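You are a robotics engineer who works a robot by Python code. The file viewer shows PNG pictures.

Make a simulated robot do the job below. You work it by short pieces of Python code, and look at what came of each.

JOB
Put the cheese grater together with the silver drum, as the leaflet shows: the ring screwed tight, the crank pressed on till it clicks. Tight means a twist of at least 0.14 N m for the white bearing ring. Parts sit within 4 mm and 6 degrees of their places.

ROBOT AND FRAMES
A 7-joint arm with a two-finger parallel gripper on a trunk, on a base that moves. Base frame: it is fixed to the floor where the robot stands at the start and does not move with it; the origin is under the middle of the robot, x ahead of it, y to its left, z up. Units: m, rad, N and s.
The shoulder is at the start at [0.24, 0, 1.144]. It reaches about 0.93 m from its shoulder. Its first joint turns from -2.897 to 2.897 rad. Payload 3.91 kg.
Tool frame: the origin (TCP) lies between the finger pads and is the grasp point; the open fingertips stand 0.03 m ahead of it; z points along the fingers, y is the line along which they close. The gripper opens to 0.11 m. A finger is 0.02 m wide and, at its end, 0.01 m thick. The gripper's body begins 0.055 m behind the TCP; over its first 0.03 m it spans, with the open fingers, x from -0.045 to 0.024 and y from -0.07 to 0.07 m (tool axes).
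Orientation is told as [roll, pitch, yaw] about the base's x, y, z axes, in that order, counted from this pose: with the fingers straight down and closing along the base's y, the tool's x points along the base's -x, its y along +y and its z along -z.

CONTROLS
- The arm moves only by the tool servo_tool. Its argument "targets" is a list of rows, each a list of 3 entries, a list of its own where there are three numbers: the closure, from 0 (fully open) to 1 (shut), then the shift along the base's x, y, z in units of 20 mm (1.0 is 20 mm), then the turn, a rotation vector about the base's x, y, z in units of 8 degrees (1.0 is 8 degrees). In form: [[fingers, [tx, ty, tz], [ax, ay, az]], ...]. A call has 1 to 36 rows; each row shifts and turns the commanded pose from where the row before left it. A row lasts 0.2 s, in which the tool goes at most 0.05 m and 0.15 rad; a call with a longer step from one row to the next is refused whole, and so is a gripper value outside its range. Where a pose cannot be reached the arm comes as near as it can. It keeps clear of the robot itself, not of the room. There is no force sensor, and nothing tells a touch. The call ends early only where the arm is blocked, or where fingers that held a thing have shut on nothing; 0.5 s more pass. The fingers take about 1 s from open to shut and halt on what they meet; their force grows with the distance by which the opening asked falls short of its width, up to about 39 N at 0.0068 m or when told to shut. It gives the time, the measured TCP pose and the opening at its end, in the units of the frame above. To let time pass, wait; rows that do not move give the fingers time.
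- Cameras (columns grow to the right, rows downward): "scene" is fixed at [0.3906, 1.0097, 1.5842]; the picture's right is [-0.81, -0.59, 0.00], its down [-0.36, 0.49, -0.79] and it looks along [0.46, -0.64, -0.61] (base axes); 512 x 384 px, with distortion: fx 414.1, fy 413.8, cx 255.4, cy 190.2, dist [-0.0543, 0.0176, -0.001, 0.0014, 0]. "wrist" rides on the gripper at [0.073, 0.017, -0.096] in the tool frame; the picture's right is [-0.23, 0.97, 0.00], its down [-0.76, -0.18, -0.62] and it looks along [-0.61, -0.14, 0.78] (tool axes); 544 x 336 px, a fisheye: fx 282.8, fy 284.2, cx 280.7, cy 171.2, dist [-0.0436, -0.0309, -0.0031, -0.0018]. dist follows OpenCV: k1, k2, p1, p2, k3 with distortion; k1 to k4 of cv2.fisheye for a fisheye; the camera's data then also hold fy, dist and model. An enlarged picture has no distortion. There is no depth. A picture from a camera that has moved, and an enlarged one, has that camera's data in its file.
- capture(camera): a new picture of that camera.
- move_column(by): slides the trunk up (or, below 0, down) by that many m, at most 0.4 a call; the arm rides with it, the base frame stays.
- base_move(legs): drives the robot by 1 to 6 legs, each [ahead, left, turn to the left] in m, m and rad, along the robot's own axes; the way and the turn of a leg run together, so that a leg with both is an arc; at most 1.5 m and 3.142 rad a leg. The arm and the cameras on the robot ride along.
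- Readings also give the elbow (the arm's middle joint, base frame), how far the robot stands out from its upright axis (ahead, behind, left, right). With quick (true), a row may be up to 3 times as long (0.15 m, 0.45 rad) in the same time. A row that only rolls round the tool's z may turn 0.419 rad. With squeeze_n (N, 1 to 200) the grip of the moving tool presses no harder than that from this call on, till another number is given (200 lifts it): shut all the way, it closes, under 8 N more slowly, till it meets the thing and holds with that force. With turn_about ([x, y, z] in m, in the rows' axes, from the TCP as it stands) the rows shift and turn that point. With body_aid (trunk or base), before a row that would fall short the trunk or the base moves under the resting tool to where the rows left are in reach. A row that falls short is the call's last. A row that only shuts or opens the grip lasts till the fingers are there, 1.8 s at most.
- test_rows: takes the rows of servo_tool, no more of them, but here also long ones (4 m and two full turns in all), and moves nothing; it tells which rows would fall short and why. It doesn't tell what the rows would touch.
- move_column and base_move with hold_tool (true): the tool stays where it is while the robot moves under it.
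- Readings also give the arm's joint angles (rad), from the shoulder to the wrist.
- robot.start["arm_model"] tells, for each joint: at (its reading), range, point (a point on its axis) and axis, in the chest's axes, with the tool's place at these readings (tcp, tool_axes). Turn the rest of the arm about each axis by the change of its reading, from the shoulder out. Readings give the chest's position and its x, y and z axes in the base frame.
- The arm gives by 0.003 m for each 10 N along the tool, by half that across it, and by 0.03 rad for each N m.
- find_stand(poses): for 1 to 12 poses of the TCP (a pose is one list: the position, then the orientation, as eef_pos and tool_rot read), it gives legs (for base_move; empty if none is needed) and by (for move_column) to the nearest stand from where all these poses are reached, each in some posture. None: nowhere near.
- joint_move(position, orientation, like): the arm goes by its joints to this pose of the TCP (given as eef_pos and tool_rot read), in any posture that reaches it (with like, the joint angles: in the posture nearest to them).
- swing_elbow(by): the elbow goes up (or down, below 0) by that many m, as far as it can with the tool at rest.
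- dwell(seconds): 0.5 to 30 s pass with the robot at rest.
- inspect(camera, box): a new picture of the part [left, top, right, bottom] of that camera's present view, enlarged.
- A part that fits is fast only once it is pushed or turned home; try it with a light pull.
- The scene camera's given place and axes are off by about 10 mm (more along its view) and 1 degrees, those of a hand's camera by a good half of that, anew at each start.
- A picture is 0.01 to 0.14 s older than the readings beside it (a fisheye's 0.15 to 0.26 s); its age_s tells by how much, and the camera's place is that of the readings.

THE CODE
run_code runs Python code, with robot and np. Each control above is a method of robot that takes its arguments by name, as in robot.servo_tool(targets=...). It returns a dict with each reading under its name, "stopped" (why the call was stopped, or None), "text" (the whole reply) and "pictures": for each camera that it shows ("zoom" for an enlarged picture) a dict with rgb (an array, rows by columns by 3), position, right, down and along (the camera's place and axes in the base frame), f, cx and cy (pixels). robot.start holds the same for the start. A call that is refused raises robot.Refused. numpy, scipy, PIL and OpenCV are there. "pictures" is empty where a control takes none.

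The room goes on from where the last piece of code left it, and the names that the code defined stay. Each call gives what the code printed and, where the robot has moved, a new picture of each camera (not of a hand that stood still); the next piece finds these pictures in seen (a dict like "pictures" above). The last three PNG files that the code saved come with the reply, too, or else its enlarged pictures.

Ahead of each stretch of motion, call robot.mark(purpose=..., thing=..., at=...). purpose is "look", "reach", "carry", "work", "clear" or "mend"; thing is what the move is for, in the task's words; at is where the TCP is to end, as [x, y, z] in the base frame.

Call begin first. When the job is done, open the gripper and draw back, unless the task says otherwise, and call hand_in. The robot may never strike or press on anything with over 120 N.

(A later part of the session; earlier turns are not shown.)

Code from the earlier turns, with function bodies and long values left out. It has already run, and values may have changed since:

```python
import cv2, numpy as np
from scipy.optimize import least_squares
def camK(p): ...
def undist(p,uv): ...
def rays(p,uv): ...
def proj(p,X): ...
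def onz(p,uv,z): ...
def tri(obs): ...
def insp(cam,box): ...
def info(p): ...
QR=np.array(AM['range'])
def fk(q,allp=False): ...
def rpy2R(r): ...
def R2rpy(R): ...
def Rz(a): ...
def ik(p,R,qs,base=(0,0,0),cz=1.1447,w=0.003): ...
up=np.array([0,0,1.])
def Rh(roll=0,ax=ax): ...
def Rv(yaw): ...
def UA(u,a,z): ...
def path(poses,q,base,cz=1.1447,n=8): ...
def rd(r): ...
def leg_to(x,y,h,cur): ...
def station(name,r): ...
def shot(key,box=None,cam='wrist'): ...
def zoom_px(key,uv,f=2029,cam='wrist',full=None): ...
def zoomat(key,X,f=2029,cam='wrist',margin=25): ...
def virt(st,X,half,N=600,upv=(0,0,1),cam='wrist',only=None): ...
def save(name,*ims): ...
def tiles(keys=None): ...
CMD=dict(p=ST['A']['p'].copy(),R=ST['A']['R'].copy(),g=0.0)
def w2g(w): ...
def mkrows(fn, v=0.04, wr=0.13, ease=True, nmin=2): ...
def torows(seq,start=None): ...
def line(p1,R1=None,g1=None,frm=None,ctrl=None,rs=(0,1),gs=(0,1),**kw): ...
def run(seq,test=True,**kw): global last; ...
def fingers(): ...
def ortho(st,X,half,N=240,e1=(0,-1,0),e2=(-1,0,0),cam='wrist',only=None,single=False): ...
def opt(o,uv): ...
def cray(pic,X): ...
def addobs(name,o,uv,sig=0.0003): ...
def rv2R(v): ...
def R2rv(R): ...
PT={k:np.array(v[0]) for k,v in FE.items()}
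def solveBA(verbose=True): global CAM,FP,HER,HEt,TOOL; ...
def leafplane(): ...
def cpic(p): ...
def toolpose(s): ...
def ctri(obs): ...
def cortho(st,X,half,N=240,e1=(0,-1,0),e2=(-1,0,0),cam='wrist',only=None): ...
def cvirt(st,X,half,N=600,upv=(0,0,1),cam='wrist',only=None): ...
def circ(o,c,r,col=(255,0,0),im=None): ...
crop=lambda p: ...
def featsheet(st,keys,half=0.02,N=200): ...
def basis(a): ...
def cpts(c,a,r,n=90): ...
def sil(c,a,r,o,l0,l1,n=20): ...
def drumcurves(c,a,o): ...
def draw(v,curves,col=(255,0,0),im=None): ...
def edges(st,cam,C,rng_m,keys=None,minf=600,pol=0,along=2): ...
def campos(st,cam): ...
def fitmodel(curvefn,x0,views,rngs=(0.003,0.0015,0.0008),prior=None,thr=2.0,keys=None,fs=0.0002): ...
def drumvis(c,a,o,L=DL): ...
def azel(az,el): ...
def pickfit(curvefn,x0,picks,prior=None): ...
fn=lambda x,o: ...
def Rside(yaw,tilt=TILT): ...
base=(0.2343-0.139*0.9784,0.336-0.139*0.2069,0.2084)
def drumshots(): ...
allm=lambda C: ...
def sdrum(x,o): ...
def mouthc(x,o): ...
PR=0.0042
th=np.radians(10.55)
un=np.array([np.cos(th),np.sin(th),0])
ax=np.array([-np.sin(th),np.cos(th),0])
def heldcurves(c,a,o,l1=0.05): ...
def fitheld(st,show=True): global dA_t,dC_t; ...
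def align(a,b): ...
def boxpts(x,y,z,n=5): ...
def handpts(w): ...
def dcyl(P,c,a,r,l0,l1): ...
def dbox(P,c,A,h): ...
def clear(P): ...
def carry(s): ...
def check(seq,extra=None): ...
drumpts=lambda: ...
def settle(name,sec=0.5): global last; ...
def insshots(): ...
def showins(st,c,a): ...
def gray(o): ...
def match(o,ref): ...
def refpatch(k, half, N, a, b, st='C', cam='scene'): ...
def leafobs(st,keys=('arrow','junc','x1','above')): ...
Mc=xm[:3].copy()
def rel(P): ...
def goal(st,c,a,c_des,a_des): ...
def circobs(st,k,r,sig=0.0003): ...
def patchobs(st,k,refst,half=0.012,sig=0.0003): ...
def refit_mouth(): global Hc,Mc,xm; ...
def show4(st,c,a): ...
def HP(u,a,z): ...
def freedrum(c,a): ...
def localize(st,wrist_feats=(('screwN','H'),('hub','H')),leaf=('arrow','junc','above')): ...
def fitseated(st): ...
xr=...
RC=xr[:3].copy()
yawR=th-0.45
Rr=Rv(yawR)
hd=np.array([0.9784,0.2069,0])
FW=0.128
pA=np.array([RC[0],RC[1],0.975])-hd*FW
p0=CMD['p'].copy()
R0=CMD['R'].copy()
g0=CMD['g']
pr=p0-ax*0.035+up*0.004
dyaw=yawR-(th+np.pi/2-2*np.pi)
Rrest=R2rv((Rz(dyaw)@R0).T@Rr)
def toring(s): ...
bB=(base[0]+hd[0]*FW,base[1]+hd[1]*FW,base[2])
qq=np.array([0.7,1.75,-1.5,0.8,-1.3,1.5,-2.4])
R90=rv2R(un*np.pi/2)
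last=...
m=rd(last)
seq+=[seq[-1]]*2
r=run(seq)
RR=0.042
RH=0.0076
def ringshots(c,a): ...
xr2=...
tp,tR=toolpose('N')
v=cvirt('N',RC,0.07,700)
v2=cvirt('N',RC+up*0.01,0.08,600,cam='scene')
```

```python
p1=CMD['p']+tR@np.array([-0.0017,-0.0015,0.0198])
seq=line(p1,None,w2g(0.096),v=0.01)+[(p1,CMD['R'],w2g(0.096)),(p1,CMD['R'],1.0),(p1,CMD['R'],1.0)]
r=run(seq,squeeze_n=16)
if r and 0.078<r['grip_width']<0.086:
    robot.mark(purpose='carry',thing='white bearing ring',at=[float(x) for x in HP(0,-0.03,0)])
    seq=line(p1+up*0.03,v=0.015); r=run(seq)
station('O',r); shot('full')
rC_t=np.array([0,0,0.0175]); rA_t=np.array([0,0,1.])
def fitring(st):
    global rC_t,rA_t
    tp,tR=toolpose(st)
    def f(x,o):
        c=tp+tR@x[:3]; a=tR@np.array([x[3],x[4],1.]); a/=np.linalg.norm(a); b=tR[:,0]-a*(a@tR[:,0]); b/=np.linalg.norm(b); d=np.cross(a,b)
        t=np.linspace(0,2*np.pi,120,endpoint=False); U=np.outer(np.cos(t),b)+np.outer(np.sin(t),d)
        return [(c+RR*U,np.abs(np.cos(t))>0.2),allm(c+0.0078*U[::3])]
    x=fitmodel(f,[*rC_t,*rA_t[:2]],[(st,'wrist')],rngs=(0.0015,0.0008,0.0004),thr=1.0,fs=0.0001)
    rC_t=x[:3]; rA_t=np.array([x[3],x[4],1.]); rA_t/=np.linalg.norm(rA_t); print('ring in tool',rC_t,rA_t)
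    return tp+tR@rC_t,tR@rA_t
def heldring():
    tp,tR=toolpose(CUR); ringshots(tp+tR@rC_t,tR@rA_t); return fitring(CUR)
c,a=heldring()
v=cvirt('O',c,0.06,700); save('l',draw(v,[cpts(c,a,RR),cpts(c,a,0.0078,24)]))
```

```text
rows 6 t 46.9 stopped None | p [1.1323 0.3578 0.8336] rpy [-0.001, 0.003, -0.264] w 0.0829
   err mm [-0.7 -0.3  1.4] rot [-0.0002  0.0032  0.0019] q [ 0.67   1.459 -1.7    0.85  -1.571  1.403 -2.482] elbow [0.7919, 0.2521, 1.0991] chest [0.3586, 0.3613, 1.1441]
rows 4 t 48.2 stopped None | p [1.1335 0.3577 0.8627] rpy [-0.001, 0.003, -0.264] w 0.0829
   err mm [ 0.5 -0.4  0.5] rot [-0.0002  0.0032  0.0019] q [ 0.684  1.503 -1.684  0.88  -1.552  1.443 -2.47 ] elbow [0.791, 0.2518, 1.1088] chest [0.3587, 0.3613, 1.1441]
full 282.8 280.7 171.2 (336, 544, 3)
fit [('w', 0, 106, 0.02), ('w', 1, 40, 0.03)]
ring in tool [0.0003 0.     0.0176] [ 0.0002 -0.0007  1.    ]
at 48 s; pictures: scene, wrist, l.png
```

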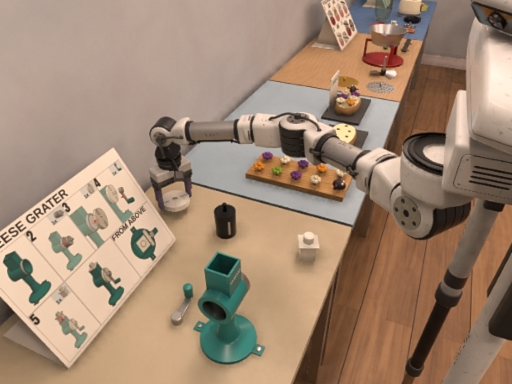

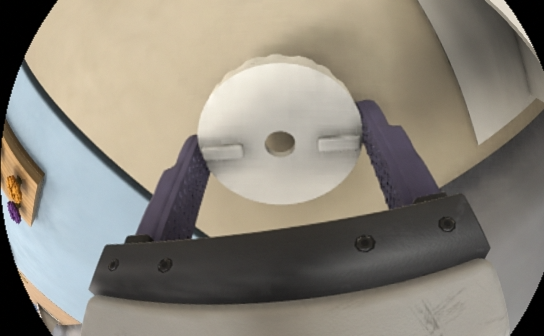

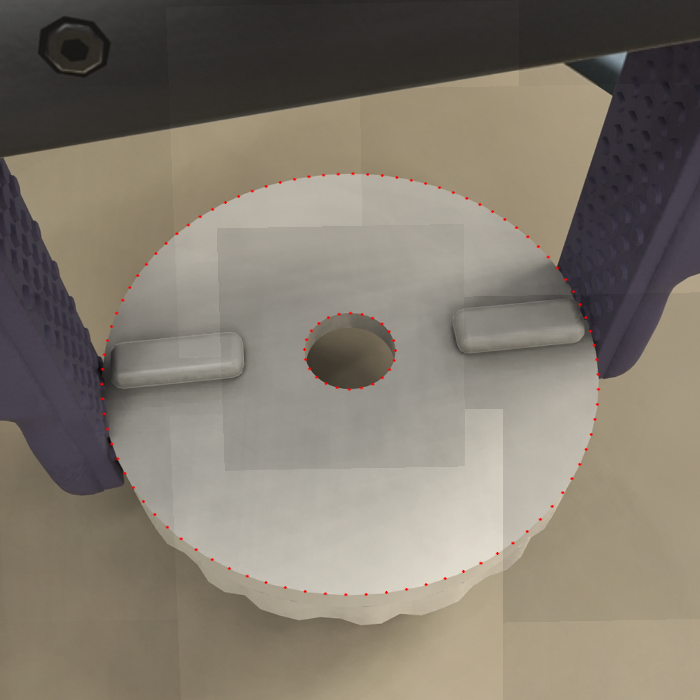

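```python
def basenow():
    cp=np.array(last['chest position']); h=np.arctan2(last['chest axes'][0][1],last['chest axes'][0][0])
    return (cp[0]-0.139*np.cos(h),cp[1]-0.139*np.sin(h),h),cp[2]
def armsim(seq,q=None,every=4):
    b,cz=basenow(); q=rd(last)['q'] if q is None else q; B=Rz(b[2]); c=np.array([b[0],b[1],0])+B@np.array([0.139,0,cz]); out={}
    for i,(p,R,g) in enumerate(seq):
        q,e=ik(p,R,q,b,cz); P=c+fk(q,True)[2]@B.T
        L=np.linspace(P[3],P[5],12); cl=clear(L); ont=L[L@un>0.62]; cl['table']=(ont[:,2].min()-0.8) if len(ont) else 1
        for k,d in cl.items(): out[k]=min(out.get(k,9),d-0.05)
        if i%every==0 or i==len(seq)-1: print(i,np.round(q,2),round(e,4),'elbow',np.round(P[3],3))
    print('forearm clearance',{k:round(float(d)*1e3) for k,d in out.items()}); return q
ringpts=lambda:np.vstack([cpts(rC_t,rA_t,RR,16),cpts(rC_t+rA_t*0.015,rA_t,RR,16)])
R90=rv2R(un*np.pi/2); Rs=R90@CMD['R']; pre=HP(0,-0.066,0)
seq=line(pre,Rs,ctrl=[CMD['p']+up*0.17-un*0.02,HP(0.1,-0.16,0.09),pre-ax*0.06],rs=(0.15,0.95),v=0.035,wr=0.125); seq+=[seq[-1]]*2
check(seq,ringpts()); q=armsim(seq)
sq=[(HP(0,-0.028,0),Rs@Rz(t),1.0) for t in np.arange(0,5.3,0.3)]; check(sq); q=armsim(sq,q)
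```

```text
clearance mm {'barrel': 34, 'hopper': 49, 'stem': 48, 'pusher': 34, 'black': 43, 'leaf': 40, 'table': 47} rows 19
0 [ 0.7   1.52 -1.68  0.92 -1.54  1.46 -2.45] 0.0 elbow [0.79  0.243 1.124]
4 [ 0.98  1.6  -1.51  1.39 -1.36  1.54 -2.25] 0.0 elbow [0.74  0.157 1.155]
8 [ 1.29  1.38 -1.39  1.85 -1.13  1.42 -2.12] 0.0 elbow [0.654 0.085 1.082]
12 [ 1.6   1.01 -1.54  2.15 -1.02  1.27 -2.19] 0.0 elbow [0.547 0.089 0.952]
16 [ 1.82  0.73 -1.83  2.18 -0.95  1.21 -2.38] 0.0 elbow [0.482 0.148 0.869]
18 [ 1.82  0.73 -1.83  2.18 -0.95  1.21 -2.38] 0.0 elbow [0.482 0.148 0.869]
forearm clearance {'barrel': 221, 'hopper': 238, 'stem': 232, 'pusher': 2, 'black': 90, 'leaf': 85, 'table': 48}
clearance mm {'barrel': 5, 'hopper': 13, 'stem': 13, 'pusher': 34, 'black': 89, 'leaf': 188, 'table': 36} rows 18
0 [ 1.77  0.7  -1.87  2.22 -1.02  1.13 -2.34] 0.0 elbow [0.493 0.158 0.862]
4 [ 1.64  0.98 -1.93  2.22 -0.75  0.9  -1.36] 0.0 elbow [0.53  0.097 0.934]
8 [ 1.5   1.27 -2.03  2.22 -0.34  0.73 -0.53] 0.0 elbow [0.58  0.064 1.023]
12 [ 1.36  1.53 -2.15  2.22  0.14  0.7   0.23] 0.0 elbow [0.631 0.067 1.109]
16 [ 1.18  1.75 -2.31  2.22  0.58  0.81  1.03] 0.0 elbow [0.68  0.101 1.187]
17 [ 1.13  1.81 -2.35  2.22  0.67  0.85  1.25] 0.0 elbow [0.692 0.114 1.204]
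forearm clearance {'barrel': 183, 'hopper': 200, 'stem': 198, 'pusher': -6, 'black': 93, 'leaf': 255, 'table': 44}
at 48 s; pictures: none, as the robot has not moved
```

```python
# how well does the least-motion model foretell the arm?
qq=np.array([0.911,1.925,-1.765,2.004,-1.035,0.887,2.484])
for p,R,g in mkrows(toring,v=0.04,wr=0.146): qq,e=ik(p,R,qq,base,1.1437)
print('model',qq,'real [0.7 1.649 -1.607 0.916 -1.485 1.592 -2.456]')
def swivel(q,dz):
    p,R,P=fk(q,True)
    def f(x):
        a,b,Q=fk(x,True); return np.r_[a-p,0.3*R2rv(b@R.T),Q[3][2]-P[3][2]-dz,1e-4*(x-q)]
    return least_squares(f,q,bounds=(QR[:,0],QR[:,1])).x
for dz in (0.06,0.09):
    q=swivel(rd(last)['q'],dz); print(dz,q); q=armsim(seq,q,6); armsim(sq,q,6)
```

```text
model [ 0.7055  1.6474 -1.6042  0.9248 -1.4895  1.5903 -2.4485] real [0.7 1.649 -1.607 0.916 -1.485 1.592 -2.456]
0.06 [ 0.6053  1.714  -2.1723  0.8799 -1.0523  1.2257 -2.5314]
0 [ 0.62  1.75 -2.16  0.92 -1.05  1.23 -2.52] 0.0 elbow [0.796 0.265 1.187]
6 [ 1.11  1.95 -1.85  1.63 -0.74  1.13 -2.42] 0.0 elbow [0.693 0.138 1.268]
12 [ 1.54  1.52 -1.81  2.15 -0.54  0.9  -2.6 ] 0.0 elbow [0.575 0.041 1.117]
18 [ 1.63  1.18 -1.97  2.18 -0.49  0.89 -2.79] 0.0 elbow [0.537 0.063 0.994]
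forearm clearance {'barrel': 221, 'hopper': 238, 'stem': 232, 'pusher': 32, 'black': 90, 'leaf': 85, 'table': 99}
0 [ 1.56  1.16 -1.99  2.22 -0.52  0.78 -2.77] 0.0 elbow [0.559 0.073 0.987]
6 [ 1.34  1.55 -2.16  2.22  0.19  0.71 -1.62] 0.0 elbow [0.636 0.069 1.117]
12 [ 1.06  1.87 -2.42  2.22  0.77  0.91 -0.34] 0.0 elbow [0.706 0.133 1.225]
17 [ 0.9   1.98 -2.57  2.22  0.95  1.05  1.01] 0.0 elbow [0.732 0.179 1.262]
forearm clearance {'barrel': 183, 'hopper': 200, 'stem': 198, 'pusher': 31, 'black': 93, 'leaf': 255, 'table': 99}
0.09 [ 0.4988  1.8214 -2.5134  0.8798 -0.6911  1.111  -2.6362]
0 [ 0.51  1.86 -2.51  0.92 -0.69  1.11 -2.63] 0.0 elbow [0.8   0.297 1.219]
6 [ 1.    2.16 -2.13  1.63 -0.41  1.   -2.65] 0.0 elbow [0.695 0.183 1.33 ]
12 [ 1.46  1.77 -1.96  2.15 -0.18  0.81 -2.93] 0.0 elbow [0.6   0.055 1.202]
18 [ 1.55  1.34 -2.04  2.18 -0.26  0.83 -3.  ] 0.0 elbow [0.565 0.051 1.046]
forearm clearance {'barrel': 221, 'hopper': 238, 'stem': 232, 'pusher': 36, 'black': 90, 'leaf': 85, 'table': 99}
0 [ 1.48  1.31 -2.04  2.22 -0.27  0.72 -2.99] 0.0 elbow [0.587 0.063 1.036]
6 [ 1.25  1.68 -2.24  2.22  0.43  0.76 -1.84] 0.0 elbow [0.663 0.085 1.16 ]
12 [ 0.95  1.95 -2.52  2.22  0.9   1.01 -0.45] 0.0 elbow [0.725 0.164 1.252]
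17 [ 0.9   1.98 -2.57  2.22  0.95  1.05  1.01] 0.0 elbow [0.732 0.179 1.262]
forearm clearance {'barrel': 183, 'hopper': 200, 'stem': 198, 'pusher': 36, 'black': 93, 'leaf': 255, 'table': 99}
at 48 s; pictures: none, as the robot has not moved
```

```python
r=robot.swing_elbow(by=0.055); last=r; m=rd(r); print(r['stopped'],m['q'],r['elbow'],m['p']-CMD['p'],m['w'])
armsim(seq,None,9)
r=run(seq); station('P',r); shot('full'); shot('sfull',cam='scene')
c,a=heldring()
```

```text
None [ 0.63   1.667 -2.061  0.876 -1.168  1.271 -2.508] [0.7967, 0.2641, 1.1637] [ 0.0007 -0.0006  0.0003] 0.0829
0 [ 0.65  1.7  -2.05  0.93 -1.16  1.28 -2.49] 0.0 elbow [0.795 0.255 1.175]
9 [ 1.38  1.69 -1.68  1.95 -0.74  1.05 -2.36] 0.0 elbow [0.63  0.065 1.183]
18 [ 1.67  1.09 -1.94  2.18 -0.61  0.94 -2.68] 0.0 elbow [0.524 0.073 0.966]
forearm clearance {'barrel': 221, 'hopper': 238, 'stem': 232, 'pusher': 29, 'black': 90, 'leaf': 85, 'table': 99}
rows 19 t 53.4 stopped None | p [0.7549 0.5178 0.9523] rpy [1.566, 0.447, 0.182] w 0.0829
   err mm [-0.3  1.5  3.5] rot [-0.0037 -0.0037 -0.0001] q [ 1.658  1.107 -1.934  2.192 -0.588  0.929 -2.688] elbow [0.5248, 0.0712, 0.9701] chest [0.359, 0.3612, 1.1434]
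full 282.8 280.7 171.2 (336, 544, 3)
sfull 414.1 255.4 190.2 (384, 512, 3)
fit [('w', 0, 106, 0.02), ('w', 1, 40, 0.03)]
ring in tool [ 0.0003 -0.      0.0177] [0.0002 0.0008 1.    ]
at 53 s; pictures: scene, wrist, 330_zoom.png, 331_zoom.png, 332_zoom.png
```

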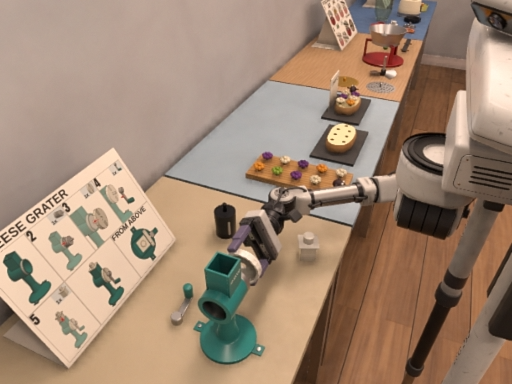

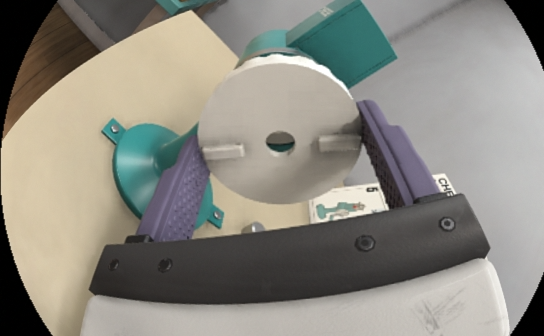

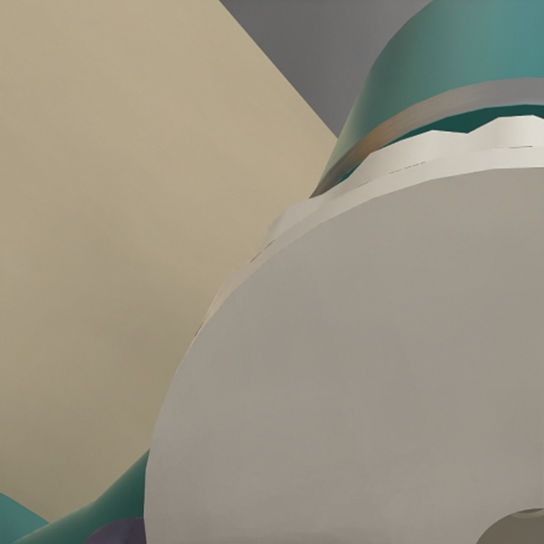

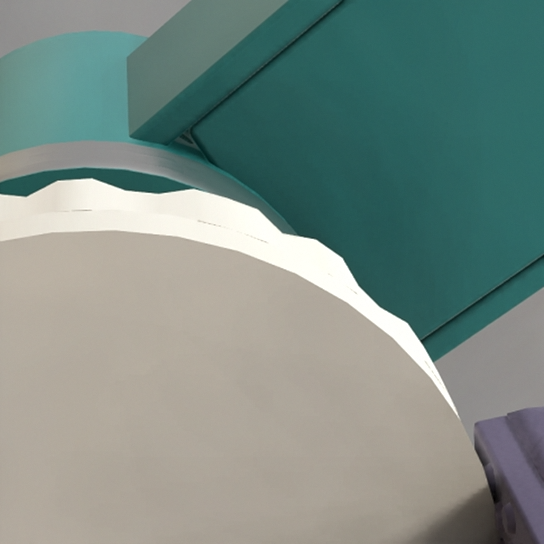

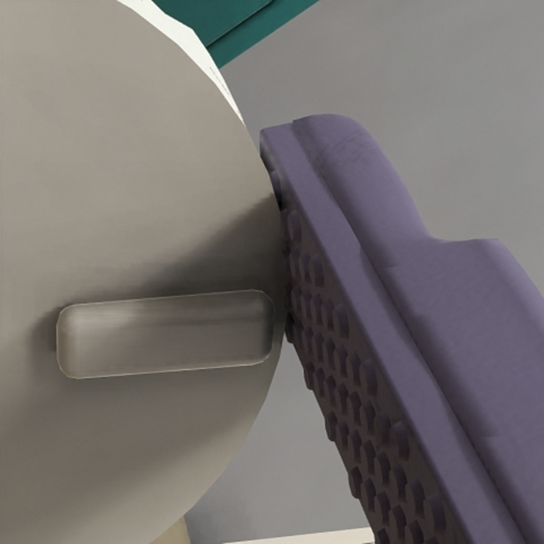

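```python
TXT=HP(-0.0245,0.04,0.054)
for i,P in enumerate([TXT-ax*0.012,TXT+ax*0.012,HP(-0.0245,0.016,0.08),HP(0.0245,0.016,0.08),HP(-0.034,0.005,0.012),HP(-0.034,0.08,0.012)]): zoomat('t%d'%i,P,1800)
zoomat('x1',PT['x1'],1800); zoomat('sd',Mc-ax*0.03,2400,cam='scene')
TO={v:cortho(v[0],TXT,0.03,300,-ax,-up,v[1]) for v in [('A','wrist'),('B','wrist'),('C','scene'),('P','wrist')]}
save('l',*TO.values())
localize('P',(('screwN','H'),('screwF','L')),('arrow','x1'))
c,a=fitring('P'); print('ring face',rel(c),'axis',a@un,a@up)
def showring(st,c,a):
    V=[cvirt(st,Mc,0.075,700),cvirt(st,Mc-ax*0.02,0.06,700,cam='scene')]
    save('l2',*[draw(v,[cpts(c,a,RR),cpts(c+a*0.015,a,RR)],im=draw(v,[cpts(Mc,ax,0.036),cpts(Mc+ax*0.01,ax,0.036),cpts(Mc+ax*0.084,ax,0.0357)],(255,255,0))) for v in V])
showring('P',c,a)
```

```text
arrow [ 3. -3.] 0.98
x1 [ 4. -3.] 0.34
screwN [3. 1.] 0.98
screwF [ 5. -8.] 0.96
cost 97.04138771818802 n 448
HE t [ 0.0754  0.0184 -0.1002] [0.0003 0.0002 0.0006] rot [ 0.0066  0.0013 -0.0009] [0.0009 0.001  0.0011]
scene [-0.0031  0.0104  0.0058 -0.0128 -0.0125 -0.0253] finger [0.0008 0.0008 0.0003]
fit [('w', 0, 90, 0.08), ('w', 1, 90, 0.12), ('w', 0, 90, 0.05), ('w', 1, 90, 0.06), ('w', 0, 71, 0.07), ('w', 1, 66, 0.07), ('w', 0, 90, 0.01), ('w', 1, 90, 0.03)]
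mouth [0.7432 0.581  0.9488] 100.44448392429452
fit [('w', 0, 106, 0.02), ('w', 1, 40, 0.04)]
ring in tool [ 0.0003 -0.      0.0178] [-0.0005  0.0009  1.    ]
ring face [  0.09 -46.32   2.01] axis 0.0002892807597352136 -0.0025475520126938644
at 53 s; pictures: l.png, l2.png
```

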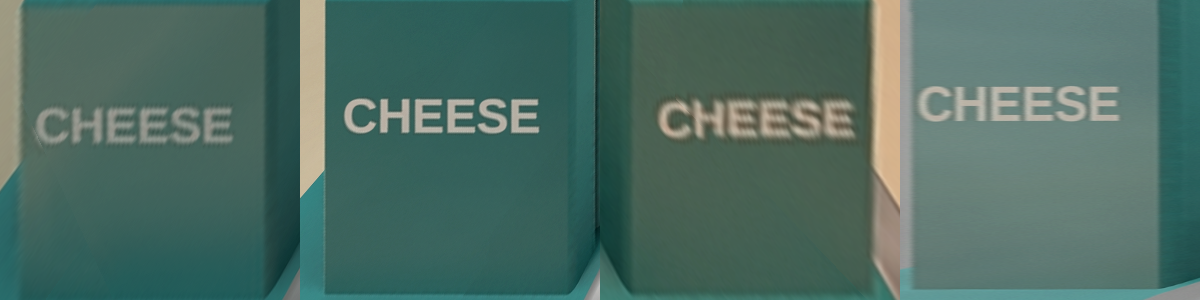

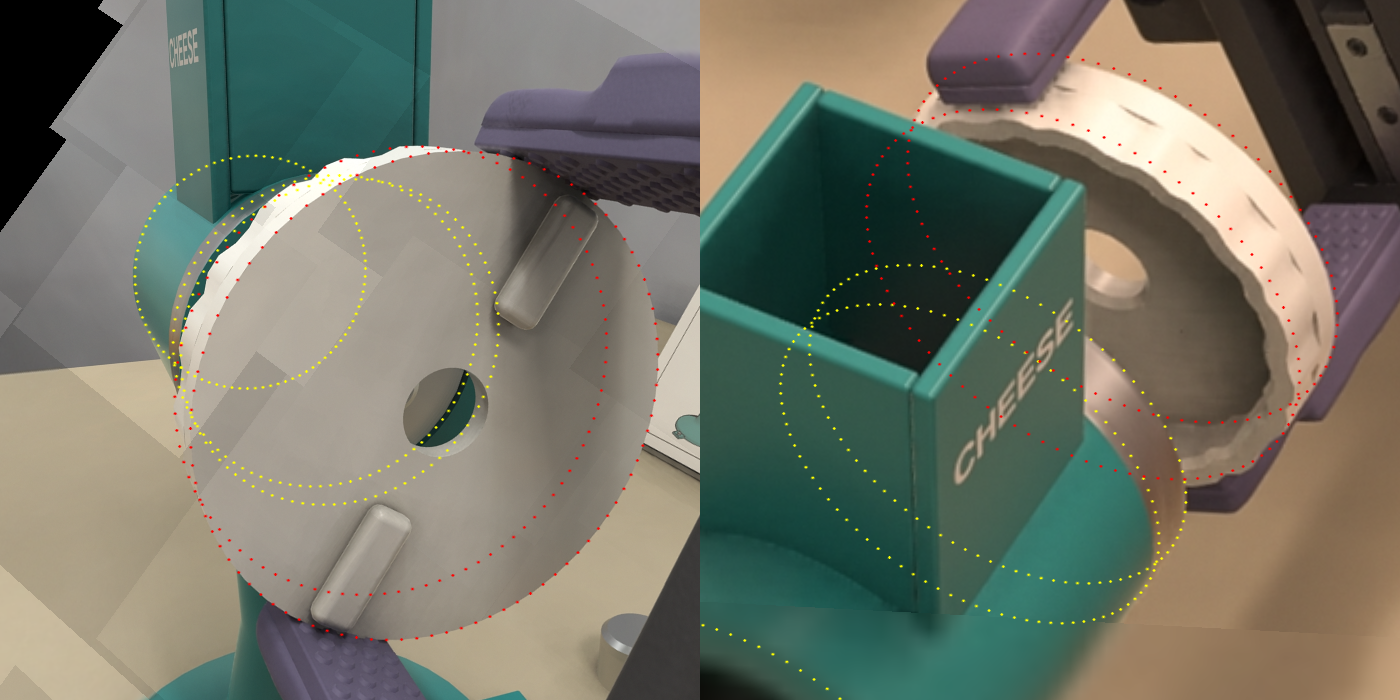

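```python
for n,u0 in [('tC',75),('tE',208)]:
    B=TO[('B','wrist')]; ref=dict(B,rgb=B['rgb'][116-35:116+35,u0-35:u0+35],N=70); PT[n]=opt(B,(u0-.5,115.5))[0]
    for v,o in TO.items():
        uv,sc=match(o,ref); print(n,v,uv,round(sc,2)); addobs(n,o,uv,0.0002)
solveBA(False); refit_mouth()
def textobs(st):
    for k in ('tC','tE'):
        zoomat(k,PT[k],2029)
        ref=refpatch(k,0.007,70,-ax,-up,'B','wrist'); o=cortho(st,PT[k],0.016,160,-ax,-up); uv,sc=match(o,ref); print(k,uv-79.5,round(sc,2))
        if sc>0.85: addobs(k,o,uv,0.0002)
c,a=fitring('P'); print('ring face',rel(c),'axis',a@un,a@up)
p1,R1=goal('P',c,a,HP(0,-0.018,-0.0002),ax)
pm=p1-ax*0.02
seq=line(p1,R1,ctrl=[pm],rs=(0,0.5),v=0.008); seq+=[seq[-1]]*2
r=run(seq); station('Q',r); shot('full'); shot('sfull',cam='scene'); heldring(); zoomat('sd',Mc-ax*0.02,2400,cam='scene')
zoomat('t4',HP(-0.034,0.005,0.012),1800); zoomat('t5',HP(-0.034,0.08,0.012),1800)
textobs('Q'); localize('Q',(('screwN','P'),('screwF','P')),('arrow',))
c,a=fitring('Q'); print('ring face',rel(c),'axis',a@un,a@up); showring('Q',c,a)
```

```text
tC ('A', 'wrist') [ 66.5 125.5] 0.98
tC ('B', 'wrist') [ 74.5 115.5] 1.0
tC ('C', 'scene') [ 88.5 119.5] 0.95
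tC ('P', 'wrist') [ 49.5 103.5] 0.99
tE ('A', 'wrist') [200.5 124.5] 0.99
tE ('B', 'wrist') [207.5 115.5] 1.0
tE ('C', 'scene') [221.5 118.5] 0.95
tE ('P', 'wrist') [186.5 103.5] 0.98
cost 97.87789349399371 n 472
HE t [ 0.0754  0.0185 -0.1003] [0.0003 0.0002 0.0006] rot [ 0.0066  0.0013 -0.0006] [0.0009 0.001  0.001 ]
scene [-0.0032  0.01    0.0061 -0.0125 -0.0125 -0.0252] finger [0.0008 0.0008 0.0003]
fit [('w', 0, 90, 0.06), ('w', 1, 90, 0.09), ('w', 0, 90, 0.03), ('w', 1, 90, 0.04), ('w', 0, 71, 0.08), ('w', 1, 66, 0.07), ('w', 0, 90, 0.03), ('w', 1, 90, 0.04)]
mouth [0.7432 0.581  0.9489] 100.43740995373277
fit [('w', 0, 106, 0.02), ('w', 1, 40, 0.04)]
ring in tool [ 0.0003 -0.      0.0177] [-0.0005  0.0009  1.    ]
ring face [  0.32 -46.31   1.92] axis 0.0002458443179264597 -0.0024106982822569866
rows 7 t 54.9 stopped None | p [0.7503 0.5444 0.9477] rpy [1.573, 0.45, 0.183] w 0.0829
   err mm [0.5 0.3 1. ] rot [-0.0004 -0.0001 -0.0023] q [ 1.609  1.093 -1.962  2.21  -0.606  0.852 -2.69 ] elbow [0.5411, 0.0784, 0.9652] chest [0.359, 0.3613, 1.1435]
full 282.8 280.7 171.2 (336, 544, 3)
sfull 414.1 255.4 190.2 (384, 512, 3)
fit [('w', 0, 106, 0.03), ('w', 1, 39, 0.04)]
ring in tool [0.0003 0.     0.0177] [0.0002 0.     1.    ]
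tC [-12.  -1.] 0.99
tE [-11.  -2.] 0.99
arrow [20.  3.] 0.36
screwN [0. 2.] 0.99
screwF [1. 0.] 0.42
cost 102.34133601586797 n 493
HE t [ 0.0754  0.0185 -0.1003] [0.0003 0.0002 0.0005] rot [ 0.0067  0.0014 -0.0006] [0.0008 0.001  0.0009]
scene [-0.0033  0.0099  0.0061 -0.0124 -0.0126 -0.0251] finger [0.0008 0.0008 0.0002]
fit [('w', 0, 90, 0.05), ('w', 1, 90, 0.09), ('w', 0, 90, 0.03), ('w', 1, 90, 0.04), ('w', 0, 71, 0.08), ('w', 1, 66, 0.08), ('w', 0, 90, 0.02), ('w', 1, 90, 0.03)]
mouth [0.7432 0.5809 0.9489] 100.43730717783436
fit [('w', 0, 106, 0.03), ('w', 1, 39, 0.04)]
ring in tool [0.0003 0.     0.0177] [-0.  0.  1.]
ring face [ -0.41 -18.96  -2.42] axis 0.0018636561206625802 0.0024572582766871132
at 55 s; pictures: scene, wrist, l2.png
```

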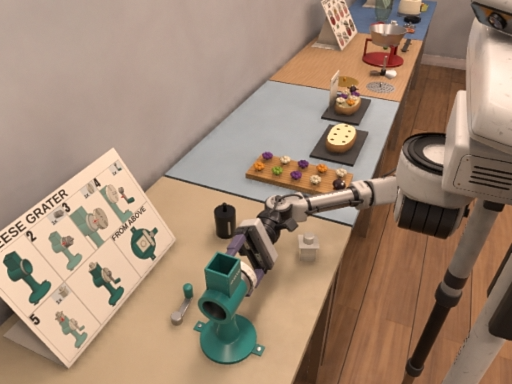

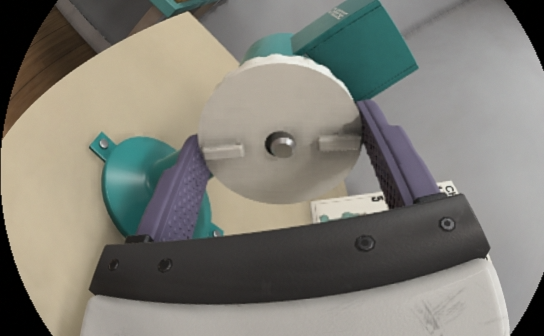

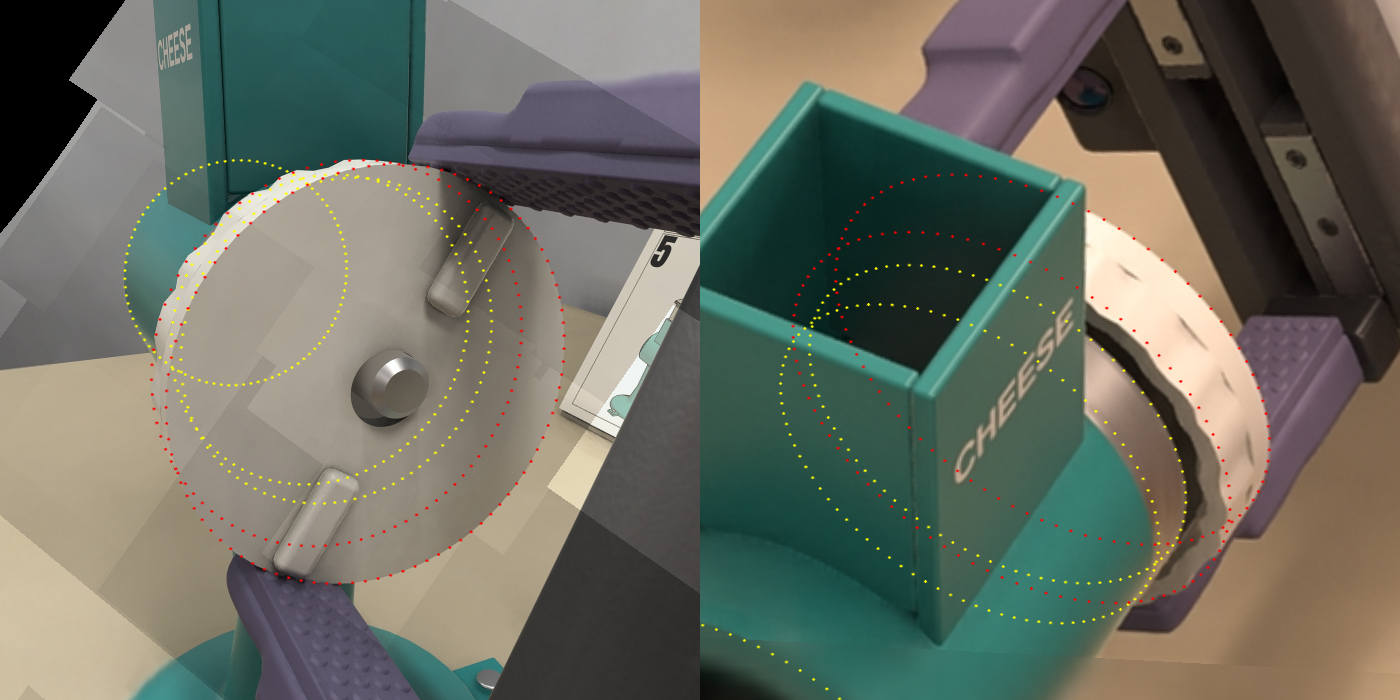

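```python
def ringstate(st,text=True,feats=(('screwN','P'),),leaf=(),show=True):
    station(st,last); shot('full'); shot('sfull',cam='scene'); tp,tR=toolpose(st); ringshots(tp+tR@rC_t,tR@rA_t); zoomat('sd',Mc-ax*0.02,2400,cam='scene')
    if text: textobs(st)
    if text or feats or leaf: localize(st,feats,leaf)
    c,a=fitring(st); print('RING face',rel(c),'axis',round(a@un,4),round(a@up,4))
    x=fitmodel(lambda x,o:[allm(cpts(HP(x[0],-0.02515,x[1]),ax,PR,36))],[0,-0.0005],[(st,'wrist')],rngs=(0.001,0.0006,0.0003),thr=1.0,fs=0.0001); print('pin tip u,z',x*1e3)
    if show: showring(st,c,a)
    return c,a
p1,R1=goal('Q',c,a,HP(0,-0.018,-0.0002),ax)
robot.mark(purpose='work',thing='white bearing ring',at=[float(x) for x in HP(0,-0.0232,0)])
seq=[(p1,R1,1.0)]+line(p1+ax*0.0065,frm=(p1,R1,1.0),v=0.003); seq+=[seq[-1]]*2
r=run(seq); c,a=ringstate('R')
```

```text
rows 7 t 56.4 stopped None | p [0.7468 0.5515 0.9512] rpy [1.573, 0.45, 0.184] w 0.0829
   err mm [-2.   0.   2.3] rot [ 0.002   0.0004 -0.0032] q [ 1.595  1.091 -1.958  2.22  -0.613  0.831 -2.677] elbow [0.546, 0.0796, 0.9627] chest [0.3591, 0.3613, 1.1435]
full 282.8 280.7 171.2 (336, 544, 3)
sfull 414.1 255.4 190.2 (384, 512, 3)
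tC [-16.  -5.] 0.99
tE [-15.  -5.] 0.99
screwN [-5.  5.] 0.99
cost 106.6123598479333 n 514
HE t [ 0.0753  0.0184 -0.1005] [0.0003 0.0002 0.0004] rot [ 0.0066  0.0014 -0.0007] [0.0008 0.001  0.0009]
scene [-0.0034  0.0097  0.0063 -0.0124 -0.0125 -0.0249] finger [0.0008 0.0007 0.    ]
fit [('w', 0, 90, 0.06), ('w', 1, 90, 0.09), ('w', 0, 90, 0.03), ('w', 1, 90, 0.04), ('w', 0, 71, 0.08), ('w', 1, 66, 0.09), ('w', 0, 90, 0.03), ('w', 1, 90, 0.04)]
mouth [0.7432 0.5809 0.9491] 100.44639719784507
fit [('w', 0, 106, 0.02), ('w', 1, 34, 0.04)]
ring in tool [ 0.0002 -0.      0.0176] [-0.0005  0.0001  1.    ]
RING face [ -0.62 -11.92   0.49] axis 0.0014 0.0021
fit [('w', 0, 35, 0.01)]
pin tip u,z [ 0.0259 -0.7542]
at 56 s; pictures: scene, wrist, l2.png
```

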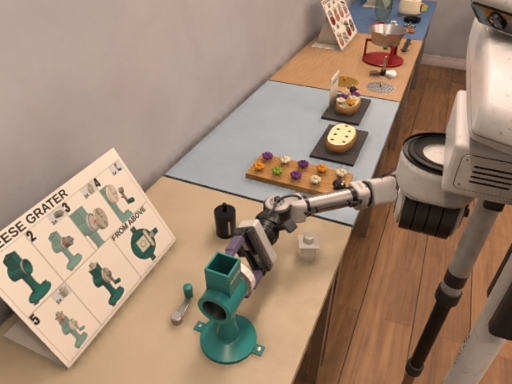

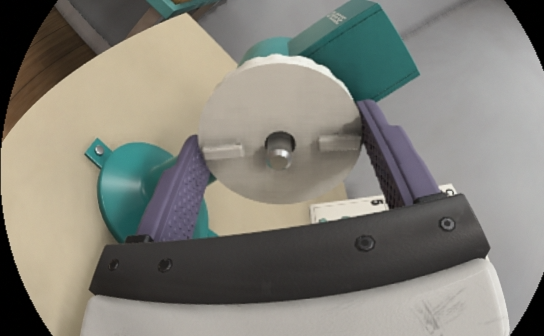

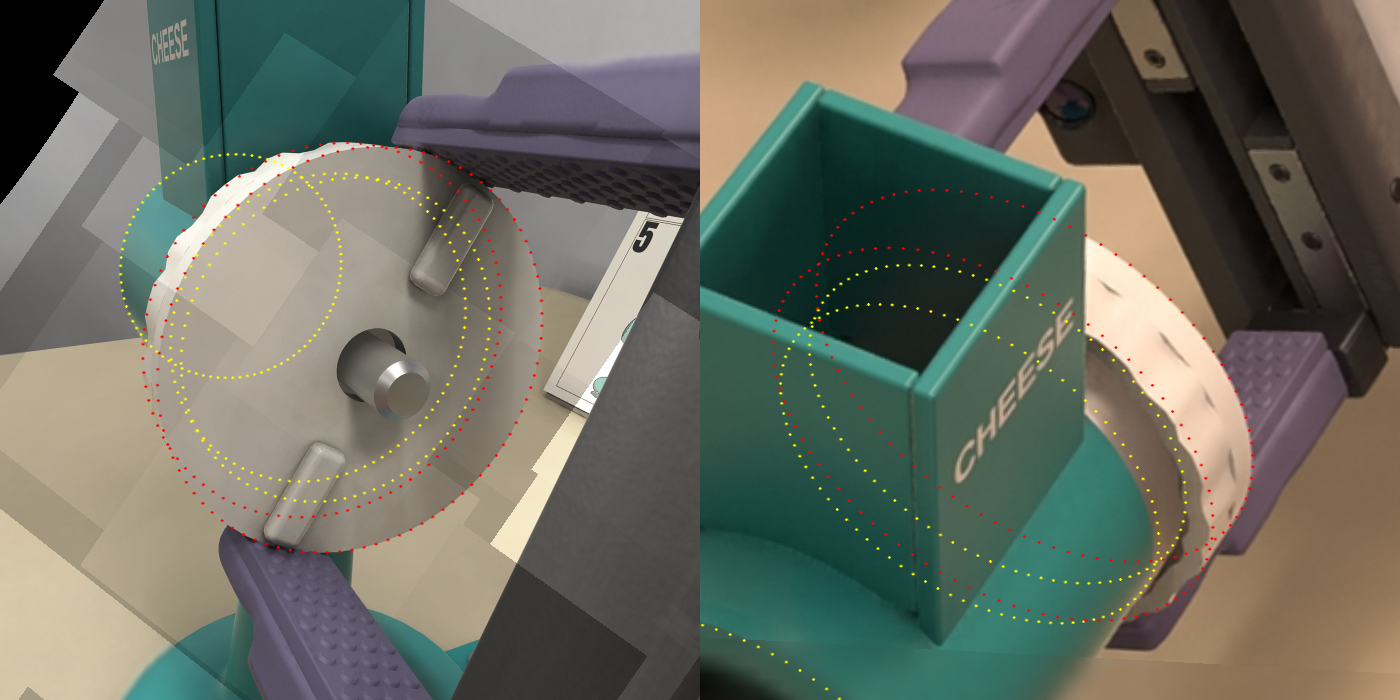

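```python
p1=CMD['p']+un*0.0005-up*0.0005+ax*0.004
seq=line(p1,v=0.002); seq+=[seq[-1]]*2
r=run(seq); c,a=ringstate('T')
```

```text
rows 6 t 57.7 stopped None | p [0.7484 0.5551 0.9496] rpy [1.573, 0.45, 0.186] w 0.0829
   err mm [-0.2 -0.4  1.2] rot [ 0.002   0.0004 -0.0012] q [ 1.588  1.089 -1.958  2.22  -0.618  0.824 -2.676] elbow [0.5502, 0.08, 0.9668] chest [0.359, 0.361, 1.1435]
full 282.8 280.7 171.2 (336, 544, 3)
sfull 414.1 255.4 190.2 (384, 512, 3)
tC [15.  0.] 0.98
tE [14.  0.] 0.98
screwN [-4. -2.] 0.99
cost 108.38580772982365 n 535
HE t [ 0.0753  0.0185 -0.1006] [0.0003 0.0002 0.0004] rot [ 0.0067  0.0015 -0.0006] [0.0008 0.0009 0.0009]
scene [-0.0032  0.0099  0.0064 -0.0125 -0.0125 -0.0251] finger [ 0.0008  0.0007 -0.0001]
fit [('w', 0, 90, 0.06), ('w', 1, 90, 0.09), ('w', 0, 90, 0.03), ('w', 1, 90, 0.04), ('w', 0, 71, 0.08), ('w', 1, 66, 0.08), ('w', 0, 90, 0.02), ('w', 1, 90, 0.04)]
mouth [0.7432 0.5809 0.9492] 100.44126702866687
fit [('w', 0, 106, 0.02), ('w', 1, 39, 0.03)]
ring in tool [ 0.0001 -0.      0.0176] [-0.0006 -0.001   1.    ]
RING face [ 0.12 -9.42  0.01] axis -0.0011 0.0005
fit [('w', 0, 35, 0.01)]
pin tip u,z [ 0.148  -0.7864]
at 58 s; pictures: scene, wrist, l2.png
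```

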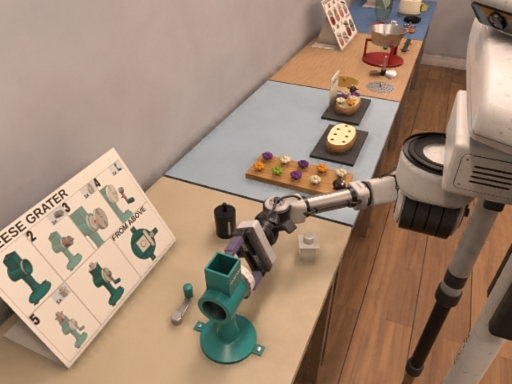

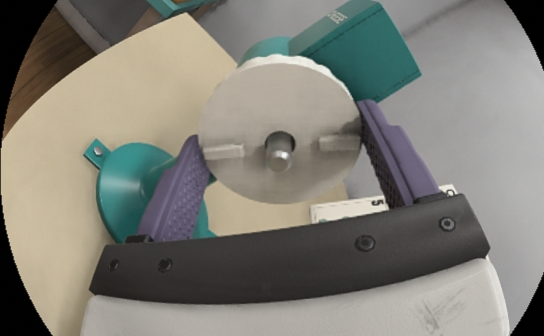

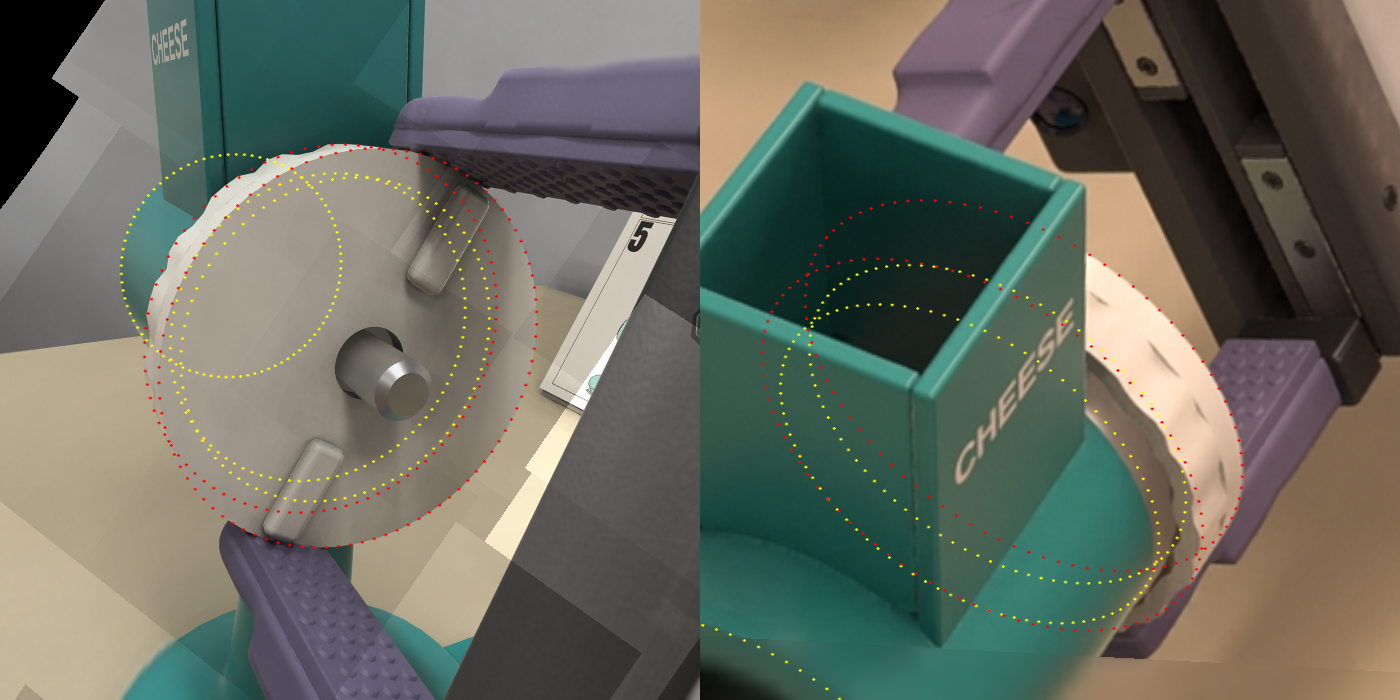

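```python
def screw(ang,feed,step=0.3,**kw):
    n=int(np.ceil(abs(ang)/step))+1; wt=np.ones(n); wt[0]=wt[-1]=0.5; s=np.cumsum(wt)/wt.sum()
    seq=[(CMD['p']+ax*feed*t,CMD['R']@Rz(ang*t),CMD['g']) for t in s]; seq.append(seq[-1])
    return run(seq,**kw)
try:
    r=screw(2.0,0.001,squeeze_n=8)
except robot.Refused as e:
    print('refused',e); r=screw(2.0,0.001,step=0.145,squeeze_n=8)
c,a=ringstate('U',text=False,feats=(('screwF','L'),('hub','L'),('screwN','L')))
```

```text
rows 9 t 59.9 stopped None | p [0.7477 0.5554 0.9496] rpy [-1.576, 0.694, -2.955] w 0.0829
   err mm [-0.7 -1.1  1.2] rot [ 0.0044 -0.0016  0.0037] q [ 1.353  1.52  -2.142  2.218  0.136  0.703 -1.363] elbow [0.6331, 0.0684, 1.1033] chest [0.359, 0.3612, 1.1435]
full 282.8 280.7 171.2 (336, 544, 3)
sfull 414.1 255.4 190.2 (384, 512, 3)
screwF [ 5. -8.] 0.95
hub [ 6. -2.] 0.86
screwN [-30. -30.] 0.02
cost 112.19369864026677 n 553
HE t [ 0.0752  0.0184 -0.1004] [0.0003 0.0002 0.0004] rot [ 0.0067  0.0015 -0.0006] [0.0008 0.0009 0.0009]
scene [-0.0034  0.0103  0.0066 -0.0124 -0.0125 -0.025 ] finger [ 0.0008  0.0007 -0.0001]
fit [('w', 0, 90, 0.06), ('w', 1, 90, 0.1), ('w', 0, 90, 0.03), ('w', 1, 90, 0.04), ('w', 0, 71, 0.08), ('w', 1, 66, 0.08), ('w', 0, 90, 0.03), ('w', 1, 90, 0.04)]
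mouth [0.7434 0.5811 0.9489] 100.44027872053802
fit [('w', 0, 105, 0.02), ('w', 1, 35, 0.03)]
ring in tool [-0.0002 -0.0001  0.0175] [0.0065 0.0072 1.    ]
RING face [-1.4  -8.3   0.75] axis 0.0042 0.0024
fit [('w', 0, 36, 0.01)]
pin tip u,z [-1.5615 -0.1523]
at 60 s; pictures: scene, wrist, l2.png
```

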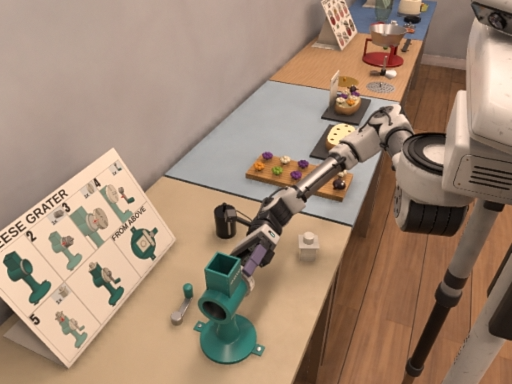

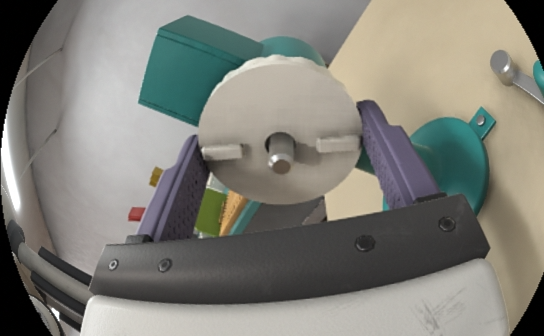

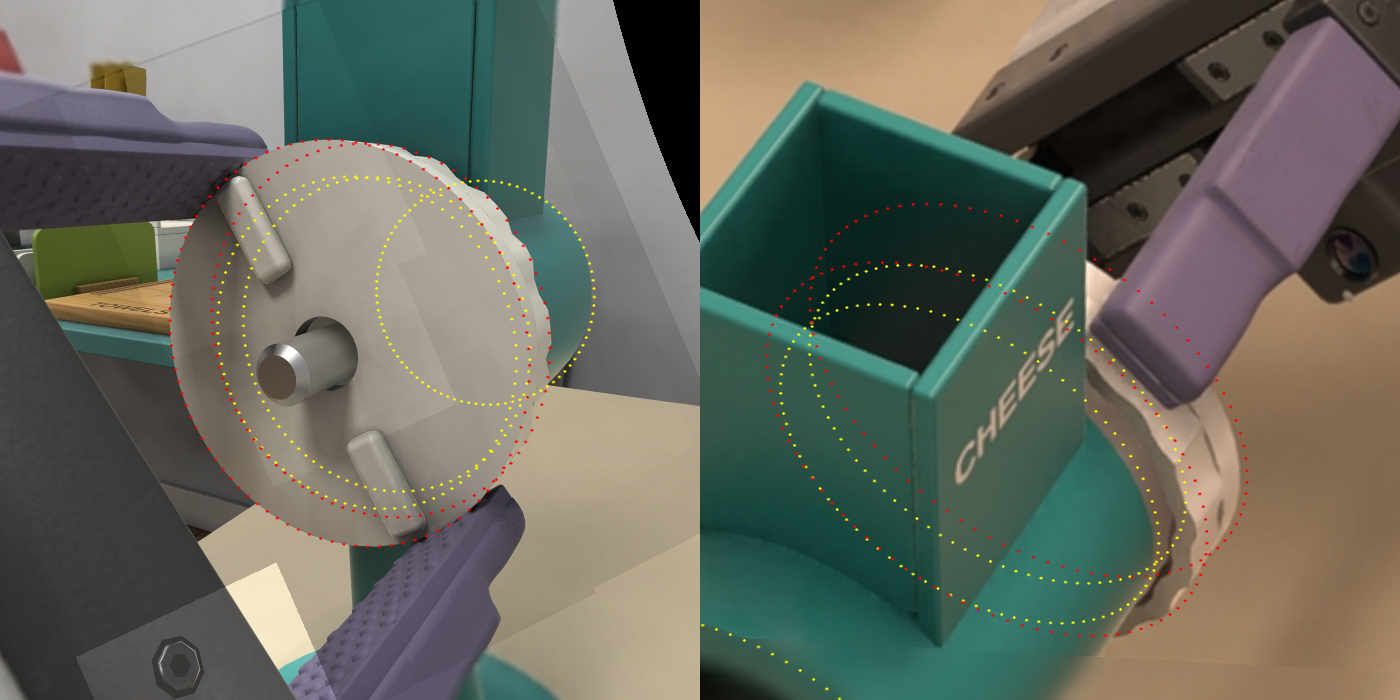

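```python
def ribangle(st):
    tp,tR=toolpose(st); c=tp+tR@rC_t
    o=cortho(st,c-tR[:,2]*0.004,0.045,450,tR[:,1],-tR[:,0]); g=gray(o)
    pol=cv2.warpPolar(g,(225,1440),(224.5,224.5),225,cv2.WARP_POLAR_LINEAR); return o
def axial(st):
    # pin tip to ring face in the hand camera, the pin lying 0.7 mm below the axis
    c,a=fitring(st)
    x=fitmodel(lambda x,o:[allm(cpts(c-ax*x[0]-up*0.0008+np.cross(ax,toolpose(st)[1][:,0])*x[1],ax,PR,36))],[0.0251+(c-Mc)@ax,0],[(st,'wrist')],rngs=(0.001,0.0006,0.0003),thr=1.0,fs=0.0001)
    print(st,'pin stands out',x*1e3,'-> face at',x[0]*1e3-25.15); return ribangle(st)
o1=axial('T'); o2=axial('U')
for o in (o1,o2): o['rgb'][224]=(255,0,0)
save('l',o1,o2)
```

```text
fit [('w', 0, 106, 0.02), ('w', 1, 39, 0.03)]
ring in tool [ 0.     -0.      0.0178] [-0.0006 -0.0011  1.    ]
fit [('w', 0, 35, 0.01)]
T pin stands out [15.7544  0.0253] -> face at -9.395630307128283
fit [('w', 0, 105, 0.03), ('w', 1, 35, 0.03)]
ring in tool [-0.0002 -0.0001  0.0175] [0.0065 0.0072 1.    ]
fit [('w', 0, 36, 0.02)]
U pin stands out [17.1222  0.0206] -> face at -8.02782964608701
at 60 s; pictures: l.png
```

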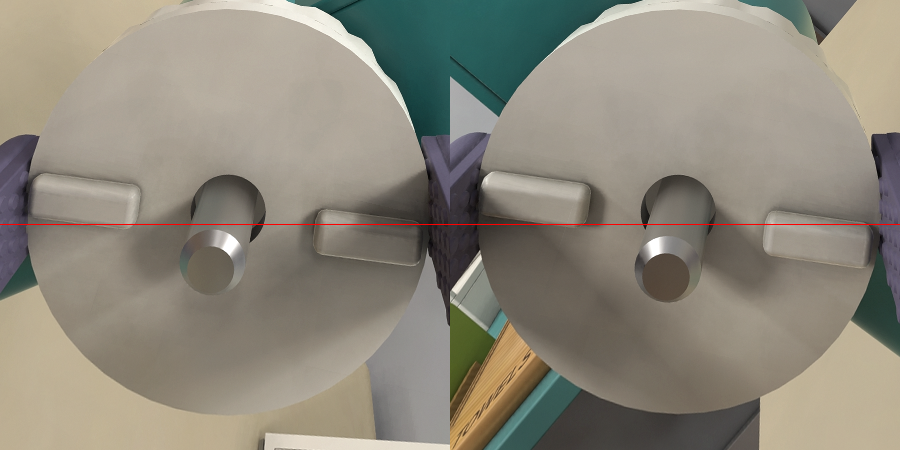

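```python
sq=[(CMD['p'],CMD['R']@Rz(t),1.0) for t in np.arange(0,5.2,0.2)]; check(sq); armsim(sq,None,8)
r=screw(3.5,0.0022)
c,a=ringstate('V',text=False,feats=(),show=False)
o3=axial('V'); o3['rgb'][224]=(255,0,0); save('l',o2,o3,cvirt('V',Mc-ax*0.0,0.05,450,cam='scene'))
```

```text
clearance mm {'barrel': 5, 'hopper': 11, 'stem': 10, 'pusher': 34, 'black': 87, 'leaf': 187, 'table': 37} rows 26
0 [ 1.35  1.52 -2.14  2.22  0.13  0.7  -1.36] 0.0 elbow [0.632 0.068 1.105]
8 [ 1.11  1.82 -2.36  2.22  0.69  0.85 -0.27] 0.0 elbow [0.696 0.119 1.207]
16 [ 0.89  1.98 -2.57  2.22  0.95  1.05  1.11] 0.0 elbow [0.734 0.181 1.261]
24 [ 0.89  1.98 -2.57  2.22  0.95  1.05  2.71] 0.0 elbow [0.734 0.181 1.261]
25 [ 0.89  1.98 -2.57  2.22  0.95  1.05  2.91] 0.0 elbow [0.734 0.181 1.261]
forearm clearance {'barrel': 180, 'hopper': 197, 'stem': 195, 'pusher': 40, 'black': 92, 'leaf': 254, 'table': 98}
rows 14 t 62.8 stopped None | p [0.7477 0.5585 0.9495] rpy [1.568, -0.339, 0.191] w 0.0834
   err mm [-0.3 -0.2  1.1] rot [-0.0015 -0.0062  0.0038] q [ 1.121  1.803 -2.342  2.218  0.668  0.838  1.653] elbow [0.6937, 0.1188, 1.2045] chest [0.3579, 0.3607, 1.1445]
full 282.8 280.7 171.2 (336, 544, 3)
sfull 414.1 255.4 190.2 (384, 512, 3)
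fit [('w', 0, 106, 0.02), ('w', 1, 35, 0.03)]
ring in tool [ 0.0008 -0.      0.0164] [-0.0036 -0.0016  1.    ]
RING face [ 0.08 -6.31  0.34] axis -0.0017 -0.0024
fit [('w', 0, 36, 0.01)]
pin tip u,z [-0.0495 -0.4135]
fit [('w', 0, 106, 0.02), ('w', 1, 35, 0.03)]
ring in tool [ 0.0008 -0.      0.0164] [-0.0036 -0.0016  1.    ]
fit [('w', 0, 36, 0.01)]
V pin stands out [18.6971  0.0636] -> face at -6.452887992400413
at 63 s; pictures: scene, wrist, l.png
```

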